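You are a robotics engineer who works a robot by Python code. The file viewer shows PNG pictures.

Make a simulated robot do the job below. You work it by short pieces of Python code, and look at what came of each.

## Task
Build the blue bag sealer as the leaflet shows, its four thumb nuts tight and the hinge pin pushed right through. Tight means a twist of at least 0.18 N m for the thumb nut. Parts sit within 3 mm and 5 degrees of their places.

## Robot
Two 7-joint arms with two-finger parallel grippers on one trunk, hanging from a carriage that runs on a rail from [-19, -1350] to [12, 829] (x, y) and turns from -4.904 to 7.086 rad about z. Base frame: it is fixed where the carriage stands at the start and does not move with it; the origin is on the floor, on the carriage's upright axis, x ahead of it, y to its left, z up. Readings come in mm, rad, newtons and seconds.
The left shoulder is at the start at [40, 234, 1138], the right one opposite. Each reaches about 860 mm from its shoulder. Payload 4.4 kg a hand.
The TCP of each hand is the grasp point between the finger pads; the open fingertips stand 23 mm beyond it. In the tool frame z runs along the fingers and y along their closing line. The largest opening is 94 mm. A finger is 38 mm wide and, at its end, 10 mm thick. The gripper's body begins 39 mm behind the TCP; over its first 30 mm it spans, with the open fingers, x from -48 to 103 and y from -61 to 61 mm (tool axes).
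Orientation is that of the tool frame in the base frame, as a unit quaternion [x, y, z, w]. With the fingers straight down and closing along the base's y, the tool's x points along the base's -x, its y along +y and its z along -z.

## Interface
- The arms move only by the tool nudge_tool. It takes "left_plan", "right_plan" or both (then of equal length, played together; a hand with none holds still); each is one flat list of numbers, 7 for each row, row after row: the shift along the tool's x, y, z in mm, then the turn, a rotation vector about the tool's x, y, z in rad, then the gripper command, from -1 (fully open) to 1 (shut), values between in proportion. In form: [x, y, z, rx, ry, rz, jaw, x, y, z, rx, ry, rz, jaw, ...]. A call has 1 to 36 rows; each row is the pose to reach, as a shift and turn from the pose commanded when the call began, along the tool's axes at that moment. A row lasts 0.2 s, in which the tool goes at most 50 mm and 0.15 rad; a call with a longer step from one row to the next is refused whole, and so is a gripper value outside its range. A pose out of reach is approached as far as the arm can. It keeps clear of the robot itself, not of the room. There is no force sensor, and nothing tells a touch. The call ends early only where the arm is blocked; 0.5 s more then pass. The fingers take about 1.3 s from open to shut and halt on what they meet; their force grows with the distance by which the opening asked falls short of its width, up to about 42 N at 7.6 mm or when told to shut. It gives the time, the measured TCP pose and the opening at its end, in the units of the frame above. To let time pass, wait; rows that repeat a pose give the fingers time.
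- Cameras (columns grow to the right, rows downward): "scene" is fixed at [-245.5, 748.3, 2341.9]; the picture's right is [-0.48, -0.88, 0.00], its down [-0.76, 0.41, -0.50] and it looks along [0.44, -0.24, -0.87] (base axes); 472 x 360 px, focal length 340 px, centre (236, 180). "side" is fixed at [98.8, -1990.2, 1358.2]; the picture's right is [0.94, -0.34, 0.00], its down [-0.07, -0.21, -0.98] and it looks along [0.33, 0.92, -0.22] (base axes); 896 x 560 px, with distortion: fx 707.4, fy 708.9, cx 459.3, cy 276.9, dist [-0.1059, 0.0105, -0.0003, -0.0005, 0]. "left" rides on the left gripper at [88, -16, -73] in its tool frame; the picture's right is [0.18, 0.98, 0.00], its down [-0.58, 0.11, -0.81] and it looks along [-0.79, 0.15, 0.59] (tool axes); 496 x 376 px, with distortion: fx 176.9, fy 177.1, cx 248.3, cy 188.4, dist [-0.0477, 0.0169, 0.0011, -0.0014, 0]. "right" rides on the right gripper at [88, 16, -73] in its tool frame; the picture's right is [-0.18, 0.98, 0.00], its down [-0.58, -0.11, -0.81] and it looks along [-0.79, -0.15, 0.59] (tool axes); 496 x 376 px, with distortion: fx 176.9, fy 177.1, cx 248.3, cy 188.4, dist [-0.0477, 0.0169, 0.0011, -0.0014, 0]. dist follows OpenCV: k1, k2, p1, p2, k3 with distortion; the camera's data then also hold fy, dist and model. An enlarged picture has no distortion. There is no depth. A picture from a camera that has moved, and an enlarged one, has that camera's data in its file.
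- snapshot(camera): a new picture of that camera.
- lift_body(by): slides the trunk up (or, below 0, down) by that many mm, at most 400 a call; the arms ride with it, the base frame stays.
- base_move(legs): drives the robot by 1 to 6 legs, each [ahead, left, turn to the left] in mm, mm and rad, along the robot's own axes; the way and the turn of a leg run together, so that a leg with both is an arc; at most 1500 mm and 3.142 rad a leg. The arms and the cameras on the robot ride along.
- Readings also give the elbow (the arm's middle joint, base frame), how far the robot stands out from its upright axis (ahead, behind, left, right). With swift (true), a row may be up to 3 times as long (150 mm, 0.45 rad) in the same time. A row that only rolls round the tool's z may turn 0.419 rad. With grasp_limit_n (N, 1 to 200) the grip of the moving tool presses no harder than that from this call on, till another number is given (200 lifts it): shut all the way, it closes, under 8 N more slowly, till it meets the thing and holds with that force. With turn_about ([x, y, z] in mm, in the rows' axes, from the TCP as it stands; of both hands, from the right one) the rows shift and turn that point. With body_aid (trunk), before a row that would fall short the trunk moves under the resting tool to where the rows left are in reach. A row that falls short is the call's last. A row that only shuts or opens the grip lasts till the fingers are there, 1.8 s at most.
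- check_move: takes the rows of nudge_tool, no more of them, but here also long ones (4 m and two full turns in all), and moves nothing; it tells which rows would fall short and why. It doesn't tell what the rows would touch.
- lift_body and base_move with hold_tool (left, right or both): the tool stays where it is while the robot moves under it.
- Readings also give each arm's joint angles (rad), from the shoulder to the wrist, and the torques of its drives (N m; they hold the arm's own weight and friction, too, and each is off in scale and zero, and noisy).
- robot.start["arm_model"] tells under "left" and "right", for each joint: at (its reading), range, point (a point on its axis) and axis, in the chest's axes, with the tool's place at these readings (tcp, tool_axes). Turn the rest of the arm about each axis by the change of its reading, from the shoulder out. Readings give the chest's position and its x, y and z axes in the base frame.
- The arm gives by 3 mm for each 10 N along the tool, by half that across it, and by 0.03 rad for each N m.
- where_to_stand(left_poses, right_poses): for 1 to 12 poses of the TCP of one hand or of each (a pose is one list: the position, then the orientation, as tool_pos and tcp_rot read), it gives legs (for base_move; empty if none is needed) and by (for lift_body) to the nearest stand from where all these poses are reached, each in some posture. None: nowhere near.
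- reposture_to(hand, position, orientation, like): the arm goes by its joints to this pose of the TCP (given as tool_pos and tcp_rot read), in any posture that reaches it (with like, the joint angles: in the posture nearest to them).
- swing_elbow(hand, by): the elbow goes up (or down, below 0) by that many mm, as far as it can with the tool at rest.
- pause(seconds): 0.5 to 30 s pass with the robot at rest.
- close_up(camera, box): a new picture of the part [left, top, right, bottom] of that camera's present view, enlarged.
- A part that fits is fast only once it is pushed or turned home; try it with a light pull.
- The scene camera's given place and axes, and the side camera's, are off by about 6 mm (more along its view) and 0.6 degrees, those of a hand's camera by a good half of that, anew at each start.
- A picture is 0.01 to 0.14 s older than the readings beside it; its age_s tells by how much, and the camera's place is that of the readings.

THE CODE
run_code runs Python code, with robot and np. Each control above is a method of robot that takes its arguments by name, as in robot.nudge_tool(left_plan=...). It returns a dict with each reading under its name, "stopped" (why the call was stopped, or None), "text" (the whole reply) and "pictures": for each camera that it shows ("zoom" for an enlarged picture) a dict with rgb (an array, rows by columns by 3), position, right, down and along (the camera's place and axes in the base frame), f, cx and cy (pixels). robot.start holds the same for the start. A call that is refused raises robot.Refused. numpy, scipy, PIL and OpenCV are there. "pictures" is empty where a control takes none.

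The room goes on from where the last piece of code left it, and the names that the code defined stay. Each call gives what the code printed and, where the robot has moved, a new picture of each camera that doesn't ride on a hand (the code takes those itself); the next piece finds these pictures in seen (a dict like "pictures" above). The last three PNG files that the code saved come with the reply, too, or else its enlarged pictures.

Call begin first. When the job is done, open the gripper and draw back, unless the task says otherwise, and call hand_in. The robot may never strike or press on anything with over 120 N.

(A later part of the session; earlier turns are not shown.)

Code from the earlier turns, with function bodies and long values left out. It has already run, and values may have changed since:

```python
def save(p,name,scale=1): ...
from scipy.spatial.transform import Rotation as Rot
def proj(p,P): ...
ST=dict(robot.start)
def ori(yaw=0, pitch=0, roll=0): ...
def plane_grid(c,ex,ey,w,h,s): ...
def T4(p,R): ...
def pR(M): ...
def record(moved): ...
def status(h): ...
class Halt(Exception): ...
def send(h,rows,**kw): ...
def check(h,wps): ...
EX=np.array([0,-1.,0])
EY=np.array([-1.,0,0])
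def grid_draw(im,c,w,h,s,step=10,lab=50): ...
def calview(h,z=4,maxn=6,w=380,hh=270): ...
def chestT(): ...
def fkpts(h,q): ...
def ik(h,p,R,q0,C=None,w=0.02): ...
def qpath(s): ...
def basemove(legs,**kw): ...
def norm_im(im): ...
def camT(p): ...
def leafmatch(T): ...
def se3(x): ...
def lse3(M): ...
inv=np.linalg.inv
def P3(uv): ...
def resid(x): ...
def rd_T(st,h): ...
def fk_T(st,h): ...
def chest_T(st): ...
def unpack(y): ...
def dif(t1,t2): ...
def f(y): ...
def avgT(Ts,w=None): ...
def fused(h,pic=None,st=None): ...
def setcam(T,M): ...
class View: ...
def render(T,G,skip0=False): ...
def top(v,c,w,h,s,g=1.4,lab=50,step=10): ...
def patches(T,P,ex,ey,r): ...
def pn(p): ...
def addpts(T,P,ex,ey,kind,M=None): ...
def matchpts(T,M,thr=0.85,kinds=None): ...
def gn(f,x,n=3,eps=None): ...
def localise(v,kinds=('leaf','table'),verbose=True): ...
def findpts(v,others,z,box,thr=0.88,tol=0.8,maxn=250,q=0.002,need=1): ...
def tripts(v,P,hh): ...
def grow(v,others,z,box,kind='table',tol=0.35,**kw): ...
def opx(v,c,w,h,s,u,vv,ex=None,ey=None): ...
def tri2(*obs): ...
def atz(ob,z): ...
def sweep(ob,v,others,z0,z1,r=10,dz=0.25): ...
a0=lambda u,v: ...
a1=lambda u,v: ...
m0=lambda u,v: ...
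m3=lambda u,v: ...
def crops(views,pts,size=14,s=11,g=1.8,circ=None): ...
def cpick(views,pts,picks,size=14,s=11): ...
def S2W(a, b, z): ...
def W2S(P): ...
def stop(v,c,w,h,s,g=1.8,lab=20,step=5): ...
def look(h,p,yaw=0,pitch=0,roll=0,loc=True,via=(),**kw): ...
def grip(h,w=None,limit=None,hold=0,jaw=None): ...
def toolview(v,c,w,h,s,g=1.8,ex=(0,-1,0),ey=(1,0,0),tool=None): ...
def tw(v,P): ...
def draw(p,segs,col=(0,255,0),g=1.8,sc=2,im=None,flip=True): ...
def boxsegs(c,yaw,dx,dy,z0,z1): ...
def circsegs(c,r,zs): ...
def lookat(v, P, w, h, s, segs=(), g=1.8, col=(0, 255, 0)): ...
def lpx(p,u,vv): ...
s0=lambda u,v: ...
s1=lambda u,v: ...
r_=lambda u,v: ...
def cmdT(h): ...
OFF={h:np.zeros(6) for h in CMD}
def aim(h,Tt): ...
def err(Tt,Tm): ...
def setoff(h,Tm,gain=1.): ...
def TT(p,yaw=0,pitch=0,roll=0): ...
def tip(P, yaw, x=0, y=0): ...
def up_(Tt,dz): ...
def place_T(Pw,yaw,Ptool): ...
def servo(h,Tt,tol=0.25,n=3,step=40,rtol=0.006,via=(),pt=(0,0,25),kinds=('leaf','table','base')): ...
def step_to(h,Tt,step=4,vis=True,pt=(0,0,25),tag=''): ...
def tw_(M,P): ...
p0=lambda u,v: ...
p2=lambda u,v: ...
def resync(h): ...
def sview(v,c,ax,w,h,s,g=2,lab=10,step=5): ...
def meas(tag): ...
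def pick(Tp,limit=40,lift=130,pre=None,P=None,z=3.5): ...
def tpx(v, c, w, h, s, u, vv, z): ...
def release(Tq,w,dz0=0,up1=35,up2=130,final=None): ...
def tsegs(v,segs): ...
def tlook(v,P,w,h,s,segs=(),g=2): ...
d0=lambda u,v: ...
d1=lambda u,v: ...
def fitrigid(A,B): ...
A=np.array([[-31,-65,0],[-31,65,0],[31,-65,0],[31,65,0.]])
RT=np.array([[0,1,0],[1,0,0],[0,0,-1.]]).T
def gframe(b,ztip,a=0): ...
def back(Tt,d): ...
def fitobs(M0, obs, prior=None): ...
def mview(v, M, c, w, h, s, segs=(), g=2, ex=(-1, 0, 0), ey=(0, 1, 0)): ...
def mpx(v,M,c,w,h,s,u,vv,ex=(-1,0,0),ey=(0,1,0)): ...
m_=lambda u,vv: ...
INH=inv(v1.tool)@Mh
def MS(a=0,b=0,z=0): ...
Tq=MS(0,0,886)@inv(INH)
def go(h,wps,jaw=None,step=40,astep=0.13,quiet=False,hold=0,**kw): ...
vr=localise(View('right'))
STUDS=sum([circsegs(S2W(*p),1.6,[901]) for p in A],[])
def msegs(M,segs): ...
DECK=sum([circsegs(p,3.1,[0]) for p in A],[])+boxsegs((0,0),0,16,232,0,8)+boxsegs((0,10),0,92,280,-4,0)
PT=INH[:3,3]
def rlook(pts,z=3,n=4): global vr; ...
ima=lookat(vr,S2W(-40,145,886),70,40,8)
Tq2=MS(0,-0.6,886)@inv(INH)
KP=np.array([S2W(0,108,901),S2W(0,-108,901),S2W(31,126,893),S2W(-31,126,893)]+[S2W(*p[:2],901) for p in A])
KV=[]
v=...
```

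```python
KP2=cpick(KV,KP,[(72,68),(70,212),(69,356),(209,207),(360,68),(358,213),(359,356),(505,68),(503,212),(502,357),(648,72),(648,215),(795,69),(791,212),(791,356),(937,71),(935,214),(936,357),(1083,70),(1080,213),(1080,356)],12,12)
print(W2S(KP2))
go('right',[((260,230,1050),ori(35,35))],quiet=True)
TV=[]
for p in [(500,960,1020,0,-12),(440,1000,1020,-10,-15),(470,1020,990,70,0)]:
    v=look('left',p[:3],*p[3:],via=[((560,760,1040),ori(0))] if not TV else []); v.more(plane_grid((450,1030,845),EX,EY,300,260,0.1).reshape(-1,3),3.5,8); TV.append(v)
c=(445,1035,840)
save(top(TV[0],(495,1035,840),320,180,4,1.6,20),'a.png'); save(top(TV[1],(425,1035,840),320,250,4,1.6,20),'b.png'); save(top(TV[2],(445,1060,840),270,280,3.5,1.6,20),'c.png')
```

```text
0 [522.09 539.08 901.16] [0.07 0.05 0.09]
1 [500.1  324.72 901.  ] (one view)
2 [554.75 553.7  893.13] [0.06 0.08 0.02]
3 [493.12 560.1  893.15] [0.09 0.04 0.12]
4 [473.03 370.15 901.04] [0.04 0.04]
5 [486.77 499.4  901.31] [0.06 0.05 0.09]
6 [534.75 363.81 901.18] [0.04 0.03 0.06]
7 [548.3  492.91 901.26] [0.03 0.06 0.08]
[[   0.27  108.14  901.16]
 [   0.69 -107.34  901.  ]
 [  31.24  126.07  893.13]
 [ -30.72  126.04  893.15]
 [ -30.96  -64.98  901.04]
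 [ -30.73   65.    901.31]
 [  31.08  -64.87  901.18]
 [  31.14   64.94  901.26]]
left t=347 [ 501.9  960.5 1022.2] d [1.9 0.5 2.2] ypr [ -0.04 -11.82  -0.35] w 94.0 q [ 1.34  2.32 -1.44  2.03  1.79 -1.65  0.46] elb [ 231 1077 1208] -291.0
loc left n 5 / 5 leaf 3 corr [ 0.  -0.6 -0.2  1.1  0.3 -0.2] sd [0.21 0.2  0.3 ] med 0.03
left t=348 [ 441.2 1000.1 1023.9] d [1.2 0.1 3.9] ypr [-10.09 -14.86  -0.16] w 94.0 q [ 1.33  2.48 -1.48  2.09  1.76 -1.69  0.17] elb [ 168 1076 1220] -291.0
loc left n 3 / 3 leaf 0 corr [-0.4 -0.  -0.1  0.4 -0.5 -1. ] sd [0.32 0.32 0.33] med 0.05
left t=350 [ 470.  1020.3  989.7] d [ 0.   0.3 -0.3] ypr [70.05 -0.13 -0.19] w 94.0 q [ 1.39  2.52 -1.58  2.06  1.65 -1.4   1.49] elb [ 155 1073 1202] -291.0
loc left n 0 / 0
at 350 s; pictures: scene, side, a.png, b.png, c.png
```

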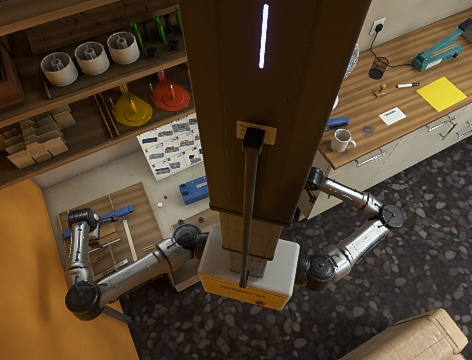

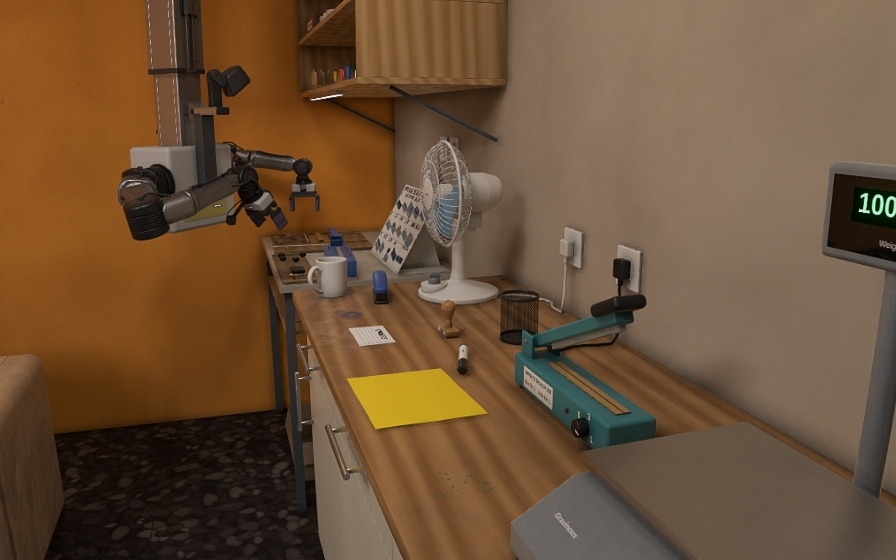

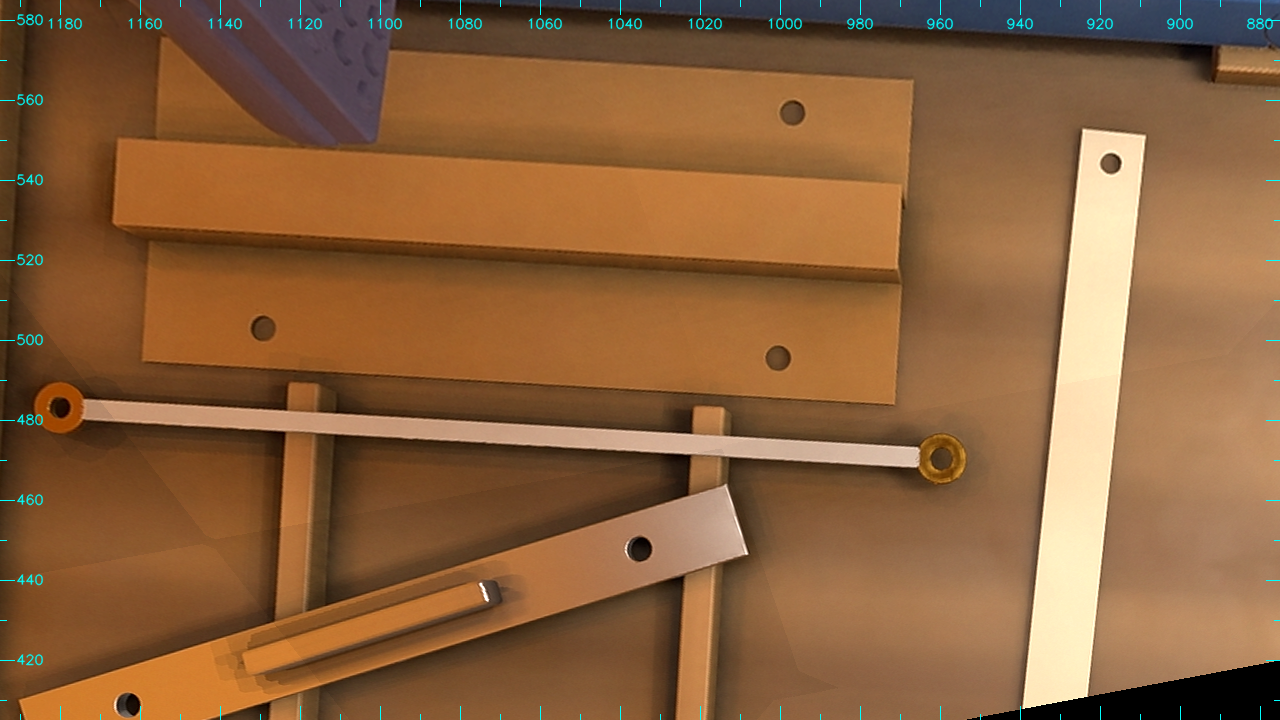

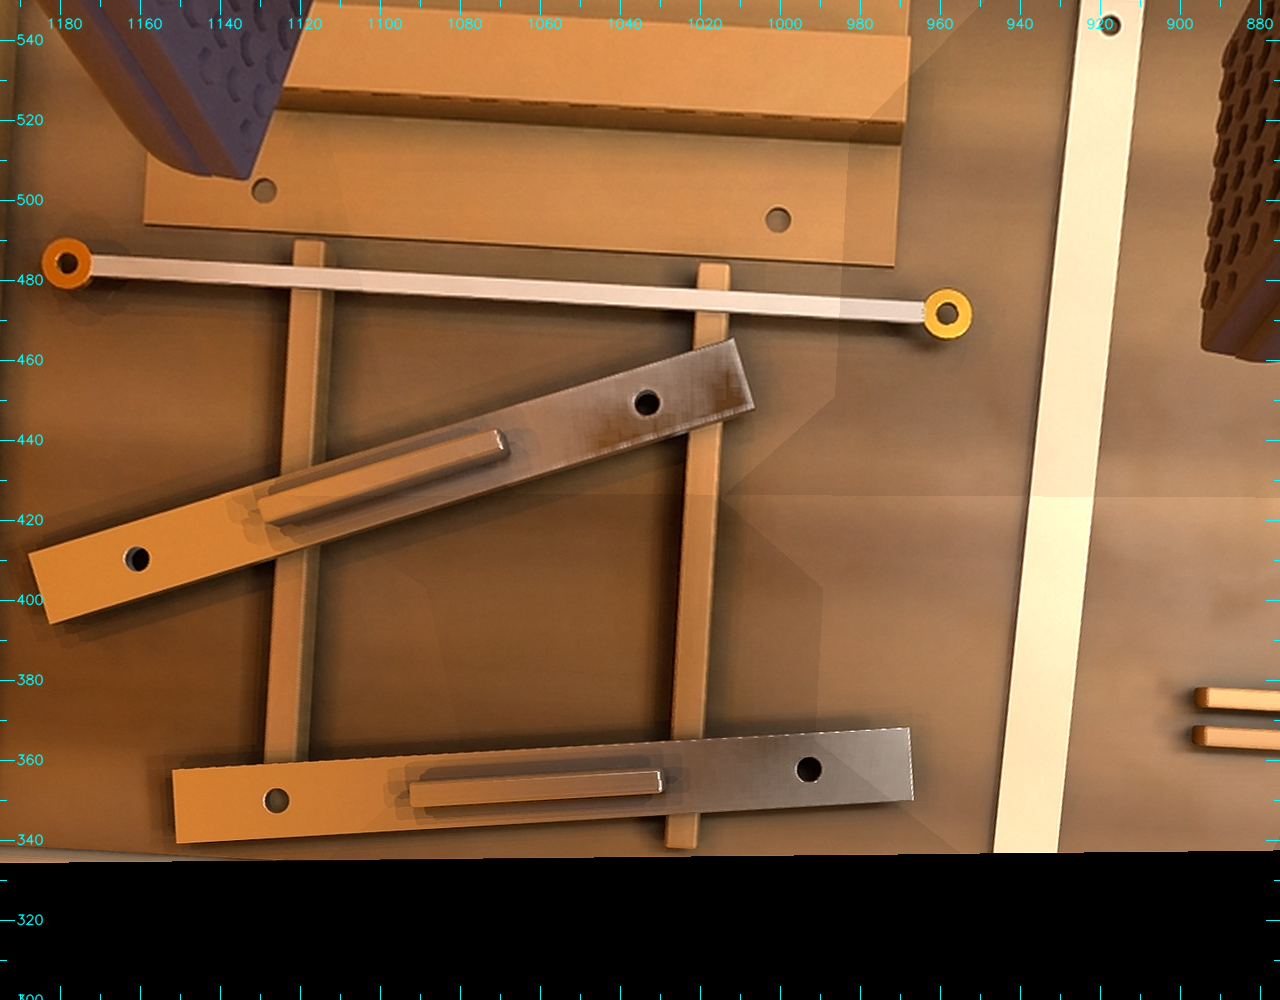

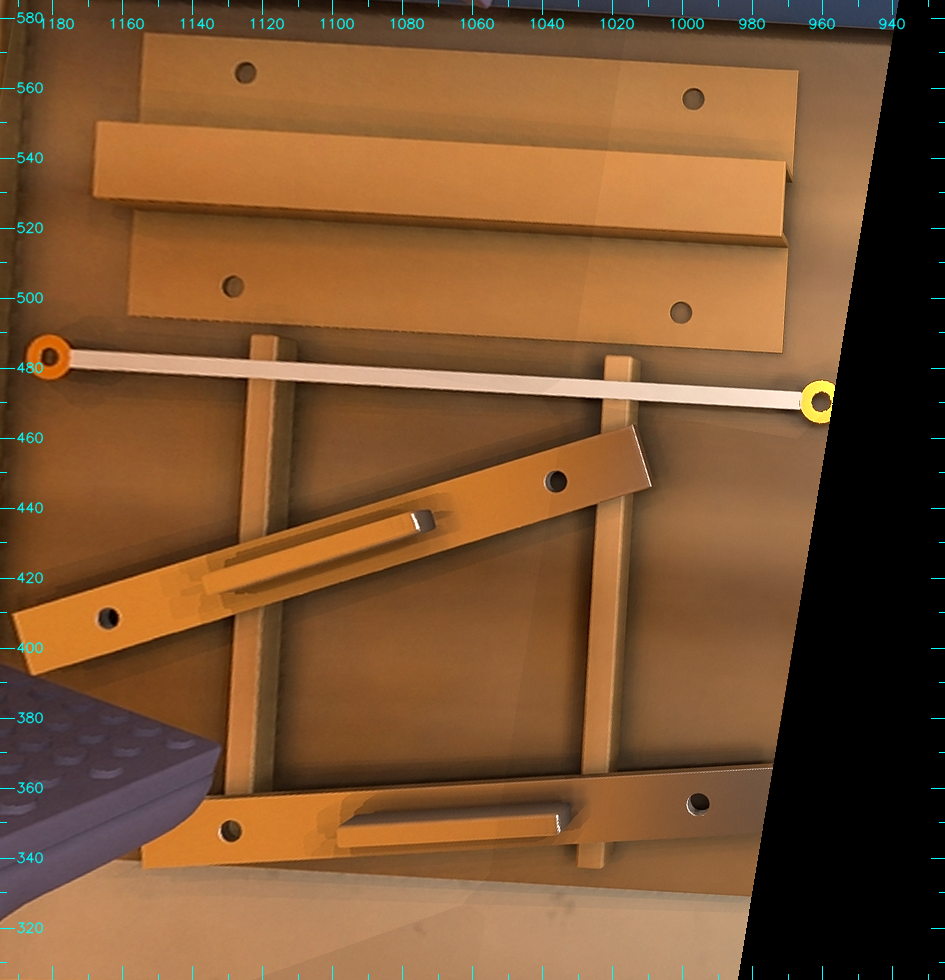

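```python
go('left',[((520,850,1030),ori(-10))],quiet=True)
basemove([[0,0,0.74],[0,-40,0],[0,0,-0.45]]) if False else None
basemove([[0,0,0.29]]); 
hd=ST['robot x, y, heading'][2]; basemove([[-40*np.sin(hd),-40*np.cos(hd),0]]); status('left'); status('right')
t0=lambda u,v:opx(TV[0],(495,1035,840),320,180,4,u,v); t1=lambda u,v:opx(TV[1],(425,1035,840),320,250,4,u,v); t2=lambda u,v:opx(TV[2],(445,1060,840),270,280,3.5,u,v)
TP={}
for n,o in dict(sF=(t0(1110.5,163),t1(1110,25)),wL=(t0(59.5,407),t1(67,263),t2(49.5,357)),wR=(t0(941.5,458.5),t1(947,313),t2(821,402)),cNL=(t0(263,328),t1(264,190),t2(233.5,286.5)),cNR=(t0(778,358),t1(778,219),t2(681,312.5)),cFR=(t0(792,112.5),t2(693,98.5)),cTop=(t0(900,184),t1(909,37),t2(785,162)),b1L=(t0(127,704),t1(136,558.5),t2(107.5,618)),b1R=(t0(638.5,548.5),t1(647,402),t2(555,481)),b2L=(t1(276,800),t2(230.5,830.5)),b2R=(t1(808.5,769),t2(698,804)),rail=(t0(709,407),t1(714,263),t2(619,356)),rib=(t0(484,590),t1(497,440),t2(414,522))).items():
    TP[n],e=tri2(*o); print(n,TP[n],e)
```

```text
base [6.3, 563.2, -0.45]
base [10.5, 525.0, -0.45]
left t=356 [ 414.1  943.5 1031.3] d [-0.56  0.14  0.51] ypr [ 6.42 -0.11  0.01] w 94.0 q [ 1.38  2.18 -1.34  2.26  1.7  -1.55  0.66] elb [ 121 1086 1197] -289.0
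right t=356 [ 344.2  275.9 1049.7] d [-0.18  0.58  0.1 ] ypr [51.63 35.07 -0.17] w 93.8 q [ 1.37  0.77 -1.24  2.26  1.51 -1.2   0.12] elb [  92  -49 1104] -289.0
sF [544.81 917.12 838.44] [0.12 0.12]
wL [ 482.19 1174.91  845.5 ] [0.34 0.24 0.14]
wR [469.43 959.39 847.01] [0.12 0.18 0.3 ]
cNL [ 503.5  1130.15  838.06] [0.34 0.22 0.16]
cNR [ 495.73 1000.61  839.15] [0.07 0.15 0.15]
cFR [556.86 997.   840.01] [0.01 0.01]
cTop [534.76 969.01 850.27] [0.18 0.21 0.05]
b1L [ 409.65 1157.28  846.85] [0.36 0.32 0.18]
b1R [ 447.49 1032.47  848.33] [0.18 0.35 0.34]
b2L [ 350.79 1123.06  846.7 ] [0.23 0.23]
b2R [358.43 993.27 847.53] [0.32 0.32]
rail [ 482.44 1016.32  844.83] [0.18 0.17 0.2 ]
rib [ 436.96 1067.16  854.47] [0.25 0.4  0.25]
at 356 s; pictures: scene, side
```

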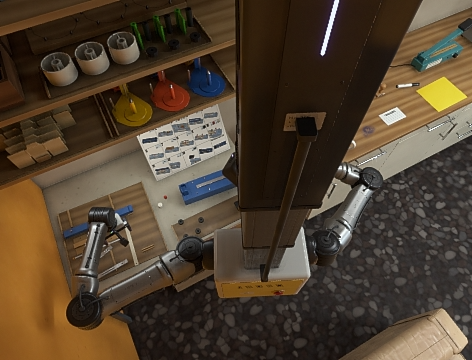

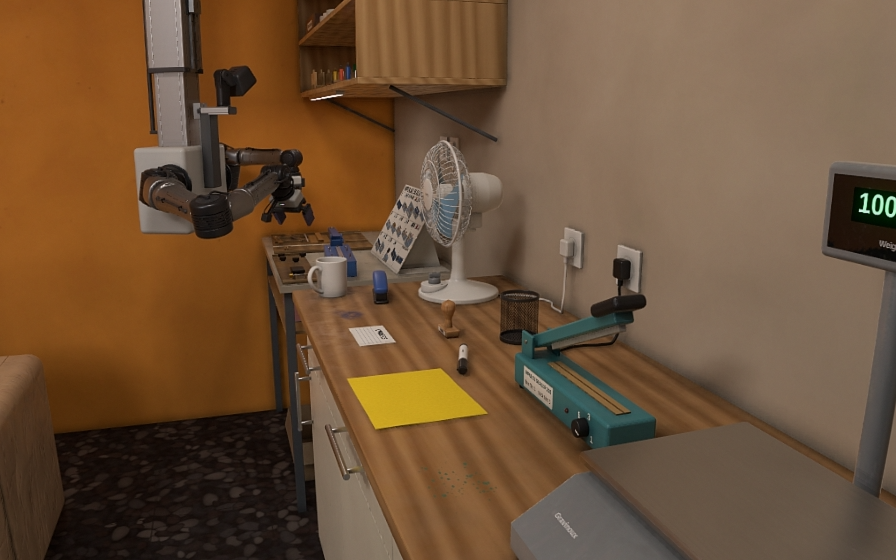

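```python
grip('left',40)
v=look('left',(375,933,940),-5.3,-25); v.at((329,937.5,838),6); v.at((385,933,838),4); SV0=v
Sc=np.array([436.8,927.3,836.2]); Tp=tip(Sc,-5.3)
v=servo('left',up_(Tp,45),step=20,tol=0.7,n=2); v.at((544.8,917.1,838),6); v.at((480,923,838),3.5); v.at((420,929,838),3.5); SV1=v
save(crops([SV0,SV1],[(329.3,937.3,838),(544.8,917.1,838)],size=30,s=10,g=1.3,circ=2.6),'a.png')
save(toolview(v,(-30,0,v.tool[2,3]-838),50,190,4.5,1.3),'b.png')
```

```text
left width 40.0
left t=358 [375.3 933.5 941.3] d [0.3 0.5 1.3] ypr [ -4.83 -25.     0.46] w 40.0 q [ 1.22  2.03 -1.58  2.21  1.72 -1.6   0.52] elb [ 181 1087 1201] -289.0
loc left n 0 / 1
servo left n 0 err [ 0.26 -0.72 -0.28] [ 1.4  0.6 -0.7] w 40.0
servo left n 0 err [-1.29 -0.6   0.84] [ 1.7  1.6 -1.6] w 40.0
at 360 s; pictures: scene, side, a.png, b.png
```

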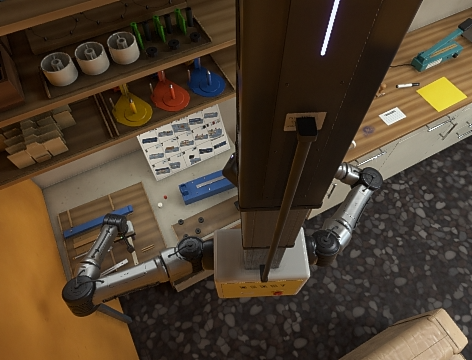

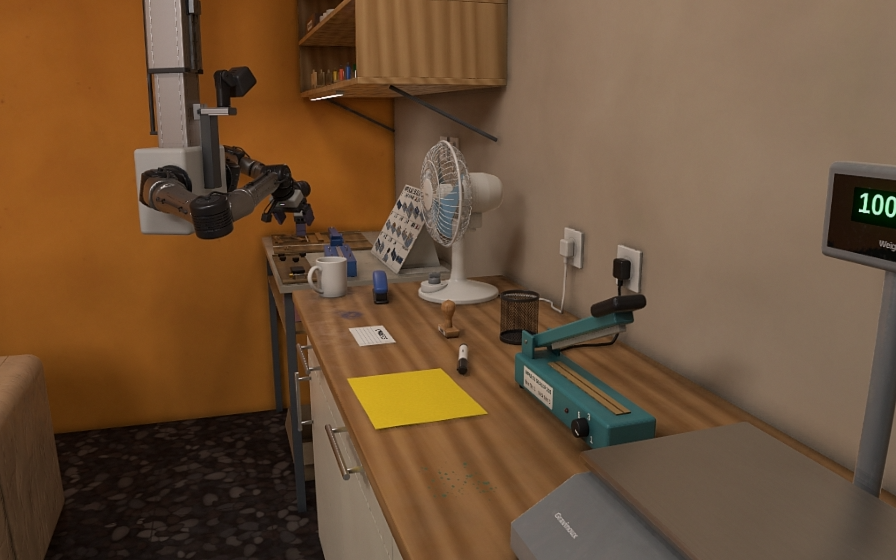

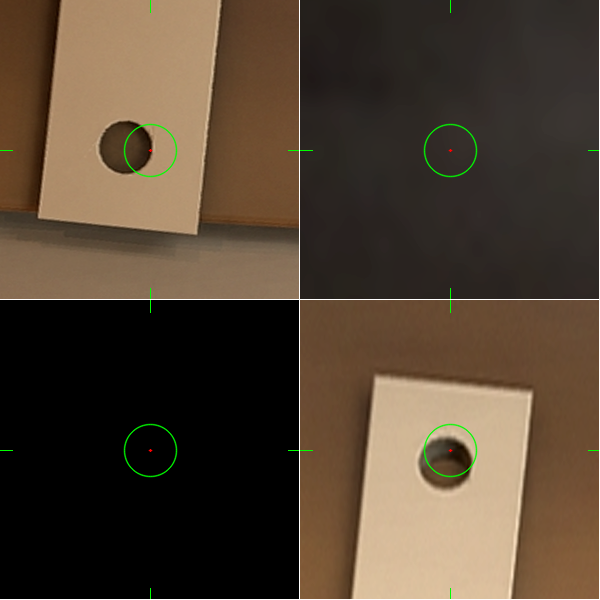

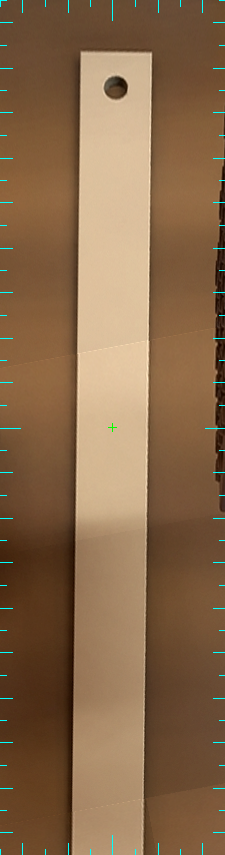

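```python
Sc=np.array([437.15,928.6,836.0]); Tp=tip(Sc,-5.95); grip('left',23)
v=servo('left',up_(Tp,8),step=10,tol=0.6,n=2)
for dz in(2,0,-1.5):
    v=step_to('left',up_(Tp,dz),pt=(0,0,23),step=2,vis=False)
v.at(Sc,4); save(toolview(v,(10,0,22),50,70,9,1.6),'a.png')
```

```text
left width 23.1
servo left n 0 err [ 1.29 -0.66 -0.86] [ 2.1  0.2 -4.2] w 23.1
servo left n 0 err [-0.81  0.46  0.46] [ 1.7  1.2 -3.4] w 23.1
 z aim 838.0 off [ 0.38 -0.23  0.8 ] [-2.1 -1.3 -5.7] n 0 w 23.1 tq [ 0.2  4.6  6.3  0.2  0.1 -0.   0.1]
 z aim 836.0 off [ 0.79  0.36 -0.26] [-2.  -0.9 -4.6] n 0 w 23.1 tq [ 0.3  4.7  6.3  0.2  0.  -0.1  0.1]
 z aim 834.5 off [0.87 0.37 0.99] [-1.4 -0.2 -4.8] n 0 w 23.1 tq [-0.1  4.2  6.   0.1 -0.  -0.1  0.1]
at 365 s; pictures: scene, side, a.png
```

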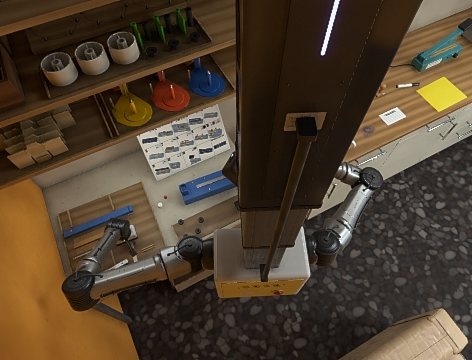

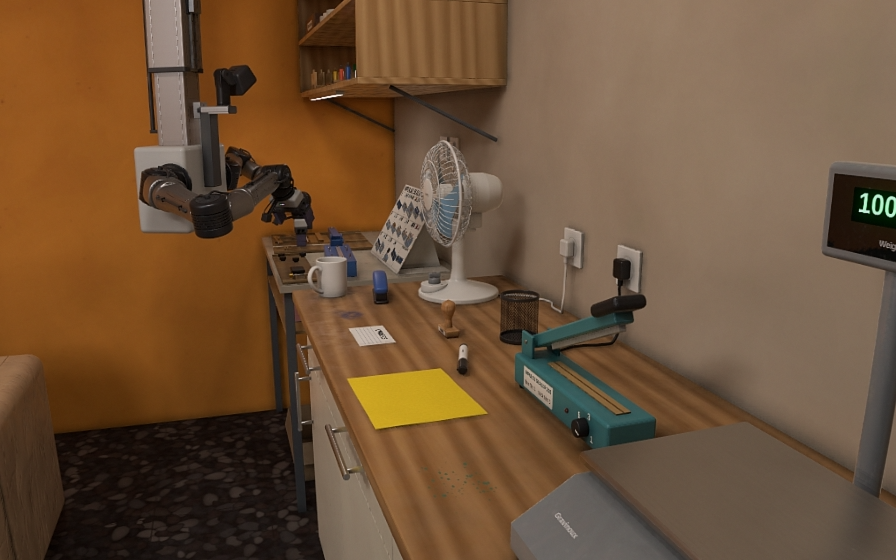

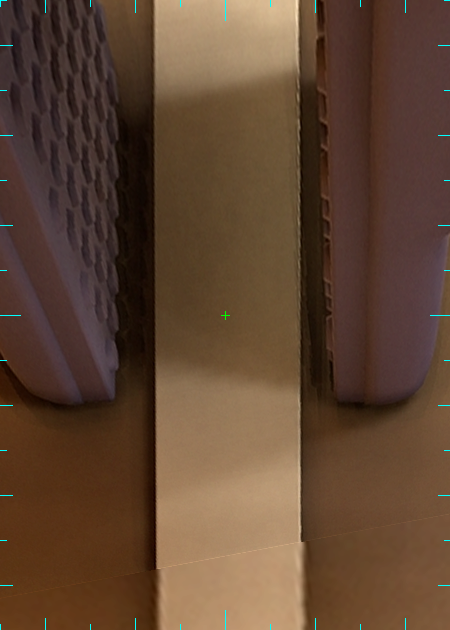

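```python
grip('left',None,limit=20,hold=2)
v0=View('left',False); v0.at(Sc,4); print(v0.tool[:3,3])
go('left',[aim('left',up_(Tp,6))+(3,),aim('left',up_(Tp,25))+(8,)],hold=1)
v1=View('left',False); v1.more([tw(v1,(x,0,22)) for x in(-115,70)],3.5,3)
save(np.hstack([toolview(v0,(10,0,22),50,90,8,1.6),toolview(v1,(10,0,22),50,90,8,1.6),toolview(v1,(-90,0,22),50,90,8,1.6)]),'a.png')
```

```text
left width 15.0
[438.15 928.7  858.8 ]
left t=368 [437.5 929.6 884.3] d [0.05 2.5  0.66] ypr [-6.3 -0.   0. ] w 15.0 q [ 1.29  2.   -1.76  2.19  1.4  -1.15  0.56] elb [ 187 1087 1186] -289.0
at 368 s; pictures: scene, side, a.png
```

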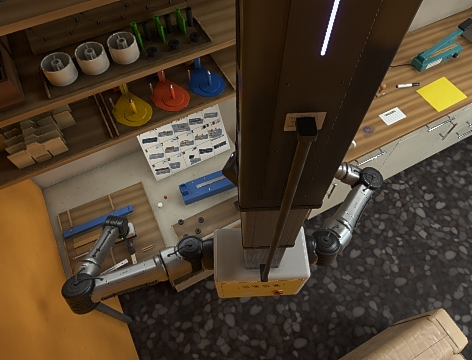

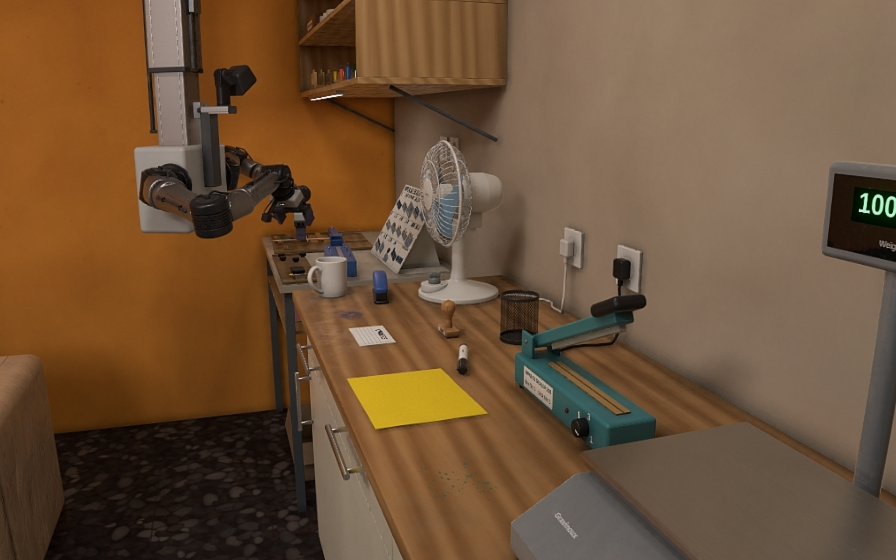

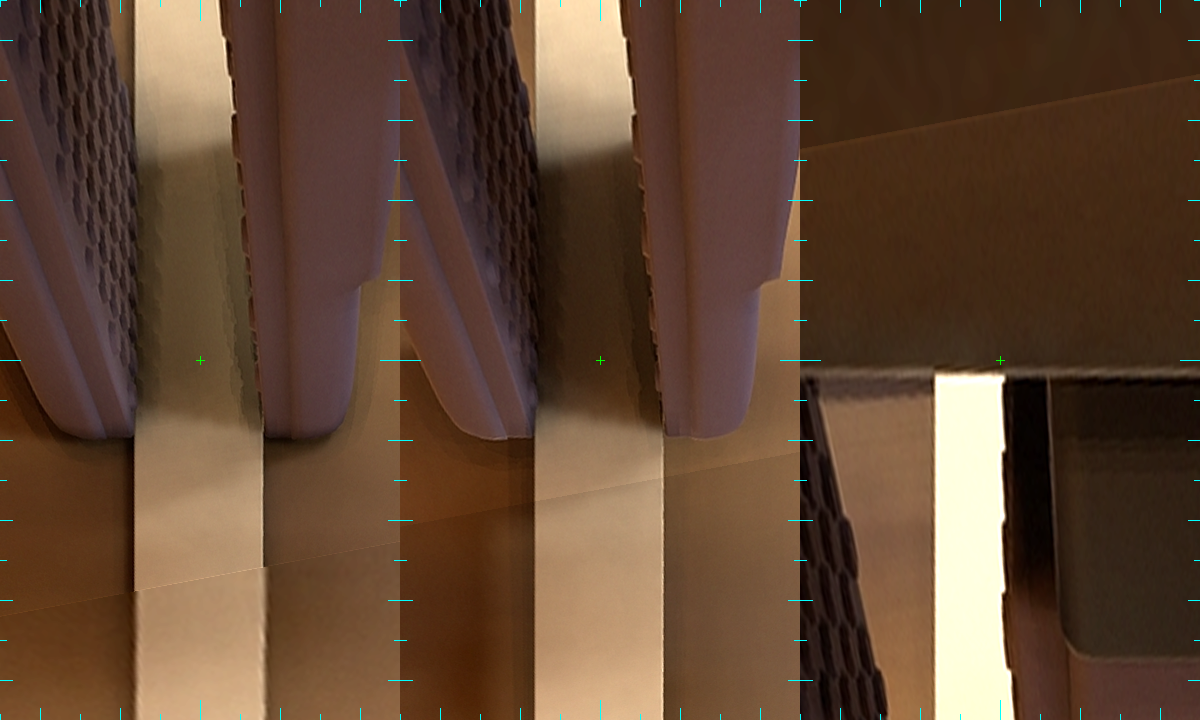

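```python
def inhand(x,y,z): return T4([x,y,z],Rot.from_matrix(RT))   # part frame (a,b,up) in the tool frame
INH=inhand(1.0,0.1,21.7); PT=INH[:3,3]; PA,PB=0.3,0.1
Tq=MS(PA,PB,895.4)@inv(INH)
go('left',[aim('left',up_(Tp,150))+(20,),((500,760,1020),ori(-30),25),((520,600,1020),ori(-90),25),aim('left',up_(Tq,90))+(25,)],astep=0.1)
go('right',[((340,360,1015),ori(14,45))])
v=servo('left',up_(Tq,18),step=12,tol=0.6,n=2,pt=PT)
vr=localise(View('right'))
def hole_views(v,pts,z=6,extra=(),r=2.7,w=44,h=30,s=12,g=1.5):
    M=v.tool@INH; ims=[]
    for p in pts:
        P=tw_(M,p); vr.at(P-[0,0,5],z); ims.append(lookat(vr,P-[0,0,5],w,h,s,msegs(M,circsegs(p,r,[0]))+list(extra),g))
    return np.hstack(ims)
POSTS=sum([circsegs(S2W(PA,PB+b,0),1.0,[901.1]) for b in(108,-108)],[])
save(hole_views(v,[(0,108,0),(0,-108,0)],extra=POSTS),'a.png')
```

```text
left t=375 [ 510.8  431.6 1005.9] d [-0.18  2.46 -0.84] ypr [-96.     0.01  -0.16] w 15.0 q [ 1.43  0.64 -1.34  1.89  1.51 -1.74  0.01] elb [ 518  756 1110] -289.0
right t=377 [ 340.   361.1 1016. ] d [0.  1.1 1. ] ypr [13.74 45.03  0.15] w 93.8 q [ 1.24  0.47 -1.35  2.48  0.7  -1.55  1.17] elb [ 176   22 1046] -289.0
servo left n 16 err [-1.08  0.18  0.42] [ 2.4 -3.7  0.8] w 15.0
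servo left n 16 err [ 0.7   0.65 -0.31] [-6.1  0.1  0.8] w 15.0
loc right n 38 / 42 leaf 39 corr [ 0.2 -0.1 -0.8 -0.6 -0.9 -0.5] sd [0.13 0.2  0.08] med 0.15
at 379 s; pictures: scene, side, a.png
```

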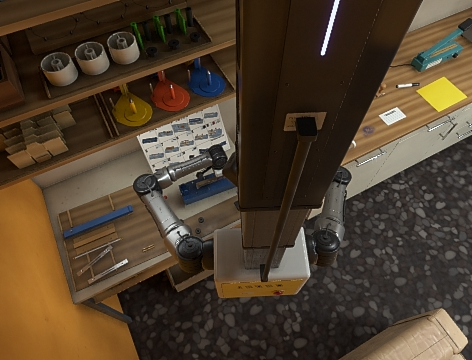

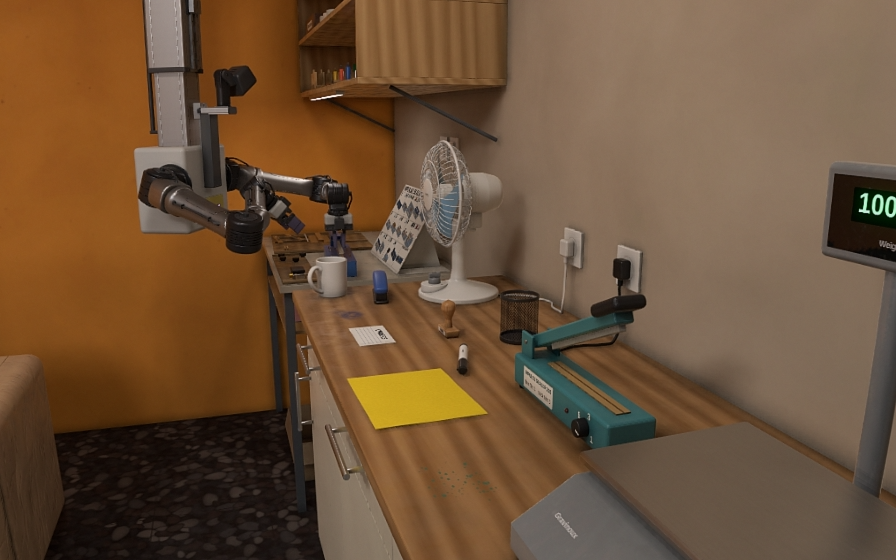

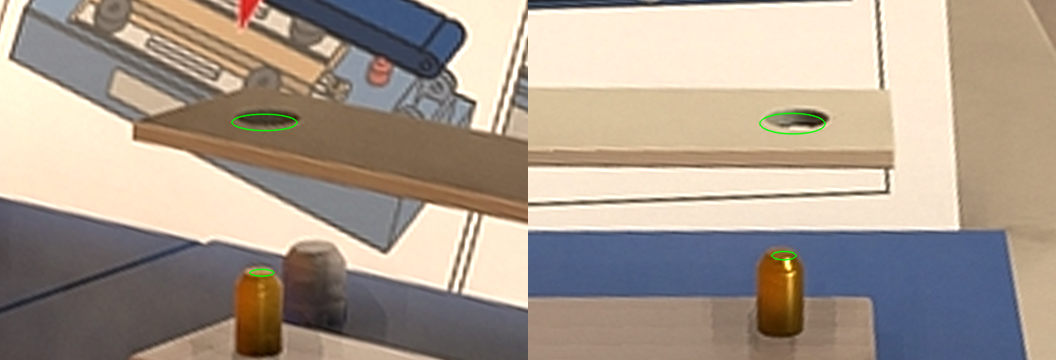

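```python
Tq=MS(PA,PB+0.35,895.4)@inv(INH)
v=servo('left',up_(Tq,9.5),step=5,tol=0.6,n=3,pt=PT)
for dz in(6,3.5):
    v=step_to('left',up_(Tq,dz),pt=PT,step=2)
rlook([S2W(0,0,895)],3,1)
save(hole_views(v,[(0,108,0),(0,-108,0)],extra=POSTS),'a.png')
```

```text
servo left n 13 err [-0.2  -0.91  0.  ] [-5.8  0.2 -0. ] w 15.0
servo left n 13 err [0.34 0.   0.02] [5.5 3.8 0.3] w 15.0
 z aim 901.4 off [-0.37 -0.74 -0.83] [-5.6 -3.1  0.4] n 12 w 15.0 tq [18.8  1.3  7.7  1.  -0.   0.   0.1]
 z aim 898.9 off [-0.14 -0.63 -0.03] [-5.8 -3.   0.5] n 11 w 15.0 tq [19.   0.5  7.7  0.9  0.  -0.   0.1]
at 382 s; pictures: scene, side, a.png
```

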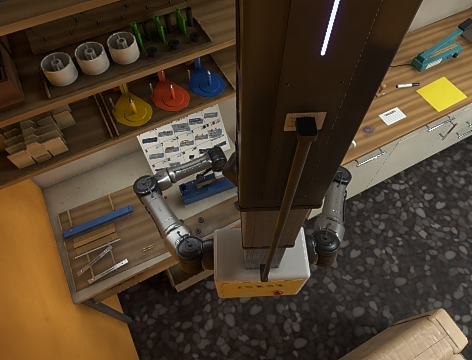

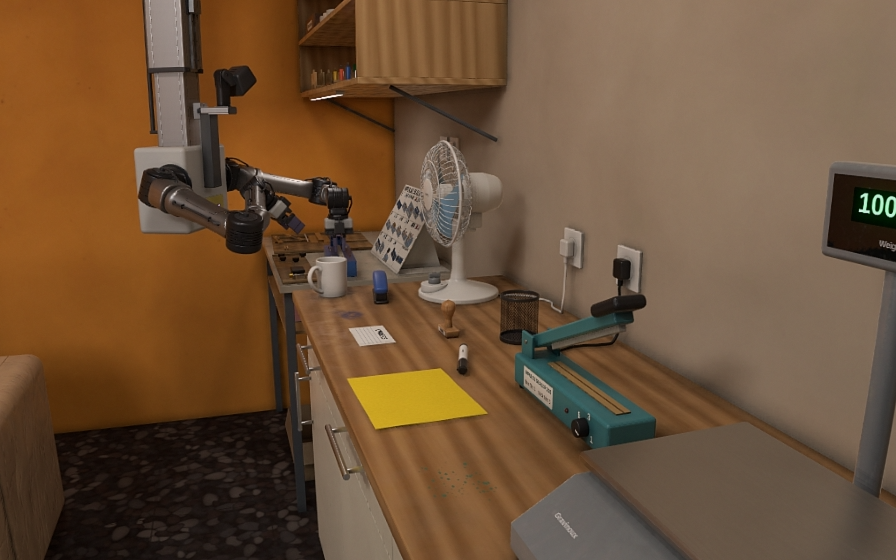

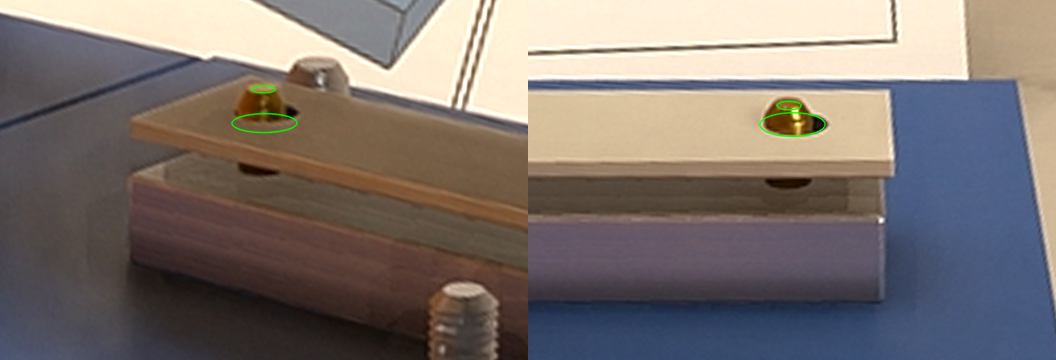

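```python
Tq=MS(PA,PB+0.7,895.4)@inv(INH)
v=step_to('left',up_(Tq,0.5),pt=PT,step=2)
release(Tq,24,0.5,up1=20,up2=110)
rlook([S2W(0,b,895) for b in(-115,115)],4,3)
ima=lookat(vr,S2W(0,0,893),260,60,5,msegs(MS(PA,PB,895.4),boxsegs((0,0),0,16,232,0,0)[:1]),1.4)
grip('left',15)
Wc=(TP['wL']+TP['wR'])/2; d=TP['wL']-TP['wR']; wy=np.degrees(np.arctan2(d[1],d[0]))-180; print(Wc,wy)
Tp=tip((Wc[0],Wc[1],842.5),wy)
v=servo('left',up_(Tp,30),via=[((520,760,1020),ori(-93)),aim('left',up_(Tp,140))],step=20,tol=0.7,n=2); v.more([tw(v,(x,0,52)) for x in(-115,65)],3.5,3); WV=v
save(ima,'a.png'); save(np.rot90(toolview(v,(-25,0,v.tool[2,3]-845),50,200,6,1.6)),'b.png')
```

```text
z aim 895.9 off [ 0.14 -0.15  0.1 ] [-5.7 -2.4  0.4] n 11 w 15.0 tq [18.9  1.3  7.8  1.4  0.   0.   0.1]
left width 24.1
left width 15.2
[ 475.81 1067.15  846.25] -93.38781173705632
servo left n 0 err [-0.4   0.03  1.09] [ 5.8 -2.6  7.2] w 15.2
servo left n 0 err [-0.63 -0.26 -2.04] [-2.9  1.9 -1.8] w 15.2
at 392 s; pictures: scene, side, a.png, b.png
```

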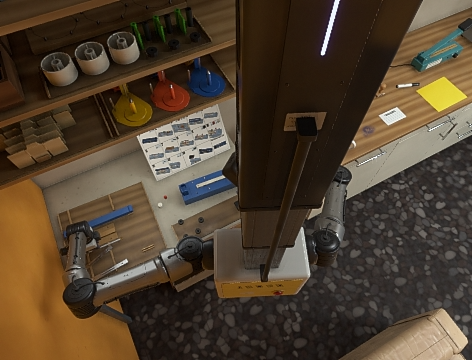

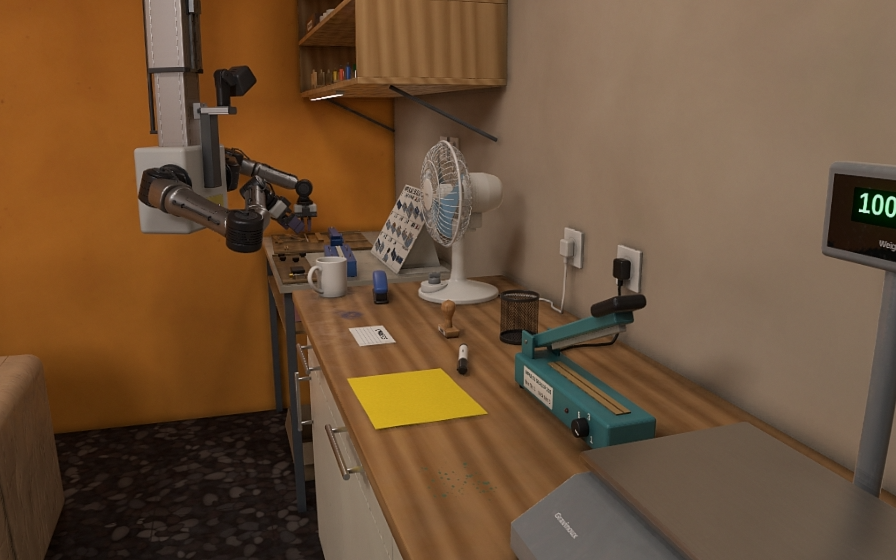

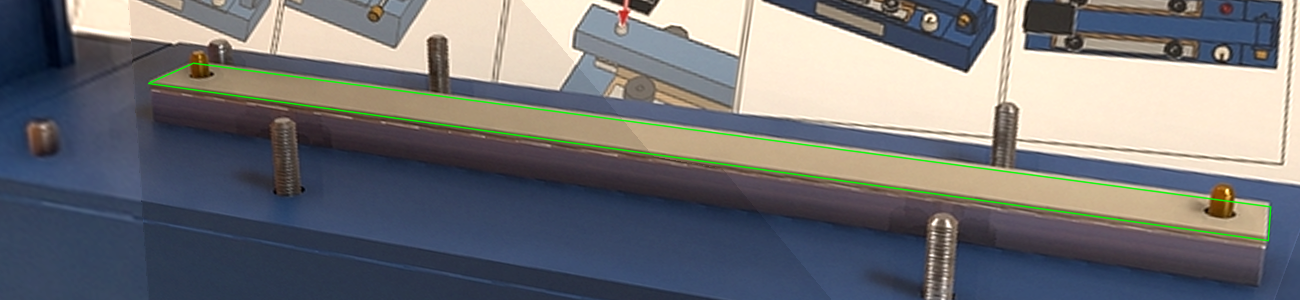

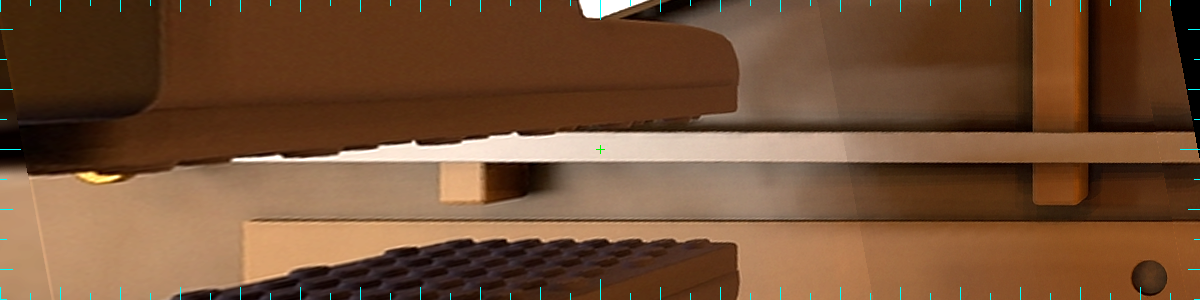

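```python
def byspacing(o1,o2,L):
    zs=np.arange(830,870,0.05); d=[abs(np.linalg.norm(atz(o1,z)-atz(o2,z))-L) for z in zs]; z=zs[np.argmin(d)]; return atz(o1,z),atz(o2,z)
for a,b in[(t0(59.5,407),t0(941.5,458.5)),(t1(67,263),t1(947,313)),(t2(49.5,357),t2(821,402))]: print('wire',*byspacing(a,b,216))
for a,b in[(t0(263,328),t0(778,358)),(t1(264,190),t1(778,219)),(t2(233.5,286.5),t2(681,312.5))]: print('cover',*byspacing(a,b,130))
for a,b in[(t0(127,704),t0(638.5,548.5)),(t1(136,558.5),t1(647,402)),(t2(107.5,618),t2(555,481)),(t1(276,800),t1(808.5,769)),(t2(230.5,830.5),t2(698,804))]: print('bar',*byspacing(a,b,130))
zc=WV.tool[2,3]-845
def wpx(u,vv): # pixel in the rotated toolview
    return WV.cam[:3,3].copy(),tw(WV,(-25+(u-600)/6,(vv-150)/6,zc))
print('rail',tri2(wpx(440,202),t1(698,263),t0(693,407)),'cover corner',tri2(wpx(243,221),t1(894,267),t0(895,404)),'cover hole',tri2(wpx(1149,278),t1(264,190),t0(263,328),t2(233.5,286.5)))
```

```text
wire [ 482.12 1174.97  845.95] [469.53 959.33 845.95]
wire [ 482.11 1174.71  845.4 ] [469.86 959.04 845.4 ]
wire [ 482.36 1175.52  844.8 ] [469.78 959.88 844.8 ]
cover [ 503.57 1130.71  837.85] [ 496.01 1000.93  837.85]
cover [ 503.77 1130.31  837.25] [ 496.45 1000.52  837.25]
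cover [ 503.89 1131.21  836.65] [ 496.35 1001.42  836.65]
bar [ 409.63 1157.34  847.35] [ 447.45 1032.95  847.35]
bar [ 409.44 1156.61  847.4 ] [ 447.51 1032.3   847.4 ]
bar [ 409.69 1157.91  846.15] [ 447.74 1033.61  846.15]
bar [ 350.64 1122.79  846.9 ] [358.2  993.01 846.9 ]
bar [ 350.71 1123.66  846.25] [358.07 993.86 846.25]
rail (array([ 481.48, 1019.57,  848.32]), array([0.34, 0.55, 0.24])) cover corner (array([484.55, 971.38, 836.78]), array([0.05, 0.19, 0.18])) cover hole (array([ 503.92, 1131.06,  836.78]), array([0.15, 0.5 , 0.33, 0.06]))
at 392 s; pictures: none, as the robot has not moved
```

```python
Wc=np.array([476.0,1067.4,841.6]); Tp=tip(Wc,-93.33)
v=servo('left',up_(Tp,8),step=8,tol=0.6,n=2)
v=servo('left',Tp,step=4,tol=0.6,n=2)
grip('left',9); grip('left',None,limit=15,hold=2)
v0=View('left',False); v0.at(tw(v0,(35,0,22)),3); print(v0.tool[:3,3],tw_(inv(v0.tool),(476.0,1067.4,845)))
go('left',[aim('left',up_(Tp,6))+(3,),aim('left',up_(Tp,25))+(8,)],hold=1)
v1=View('left',False); v1.at(tw(v1,(35,0,22)),3)
save(np.hstack([toolview(u,(35,0,21),50,80,8,1.6) for u in(v0,v1)]),'a.png')
```

```text
servo left n 0 err [1.48 0.31 0.  ] [-3.3  2.4 -0.9] w 15.2
servo left n 0 err [0.63 0.12 0.13] [-2.7  2.2 -1.7] w 15.2
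servo left n 0 err [-1.14  0.02 -0.88] [ 4.4 -1.9 -1.1] w 15.2
servo left n 0 err [0.05 0.11 1.1 ] [ 4.4 -1.7 -0.4] w 15.2
left width 10.8
left width 4.1
[ 475.77 1067.51  863.34] [-0.01  0.27 18.34]
left t=399 [ 476.5 1067.6  890.4] d [0.83 1.4  1.32] ypr [-93.24  -0.17   0.16] w 4.1 q [ 1.4   2.03 -1.8   1.76  1.57 -1.17 -1.45] elb [ 176 1089 1179] -289.0
at 399 s; pictures: scene, side, a.png
```

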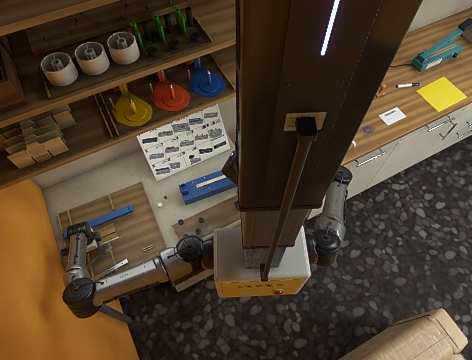

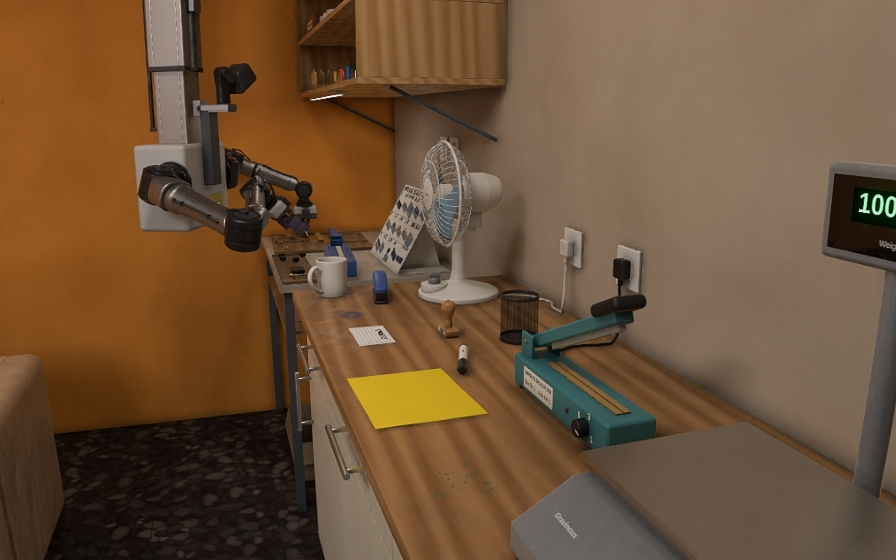

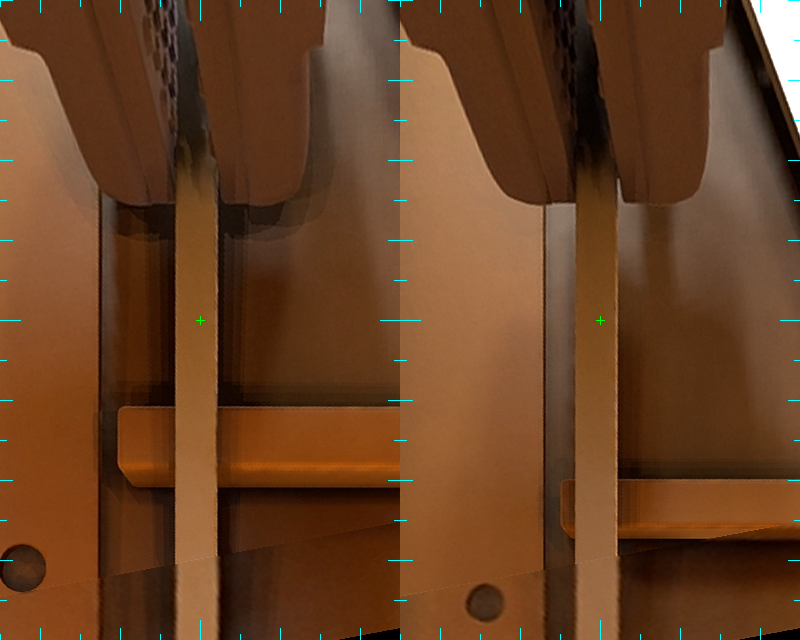

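```python
INH=inhand(0,0.25,18.4); PT=INH[:3,3]
Tq=MS(PA,PB+0.1,897.4)@inv(INH)
go('left',[aim('left',up_(Tp,150))+(20,),((520,760,1020),ori(-93),25),((520,600,1020),ori(-95),25),aim('left',up_(Tq,90))+(25,)],astep=0.1)
v=servo('left',up_(Tq,14),step=12,tol=0.6,n=2,pt=PT)
rlook([S2W(0,0,895)],3,1)
save(hole_views(v,[(0,108,0),(0,-108,0)],extra=POSTS),'a.png')
```

```text
left t=407 [ 509.7  432.3 1005.5] d [-0.62  1.76  0.22] ypr [-96.08   0.15   0.17] w 4.1 q [ 1.45  0.64 -1.38  1.9   1.51 -1.71  0.01] elb [ 517  758 1123] -298.0
servo left n 14 err [0.05 1.67 0.21] [4.4 2.9 0.9] w 4.1
servo left n 14 err [-0.04 -0.5   0.08] [ 0.3 -4.6  0.5] w 4.1
at 409 s; pictures: scene, side, a.png
```

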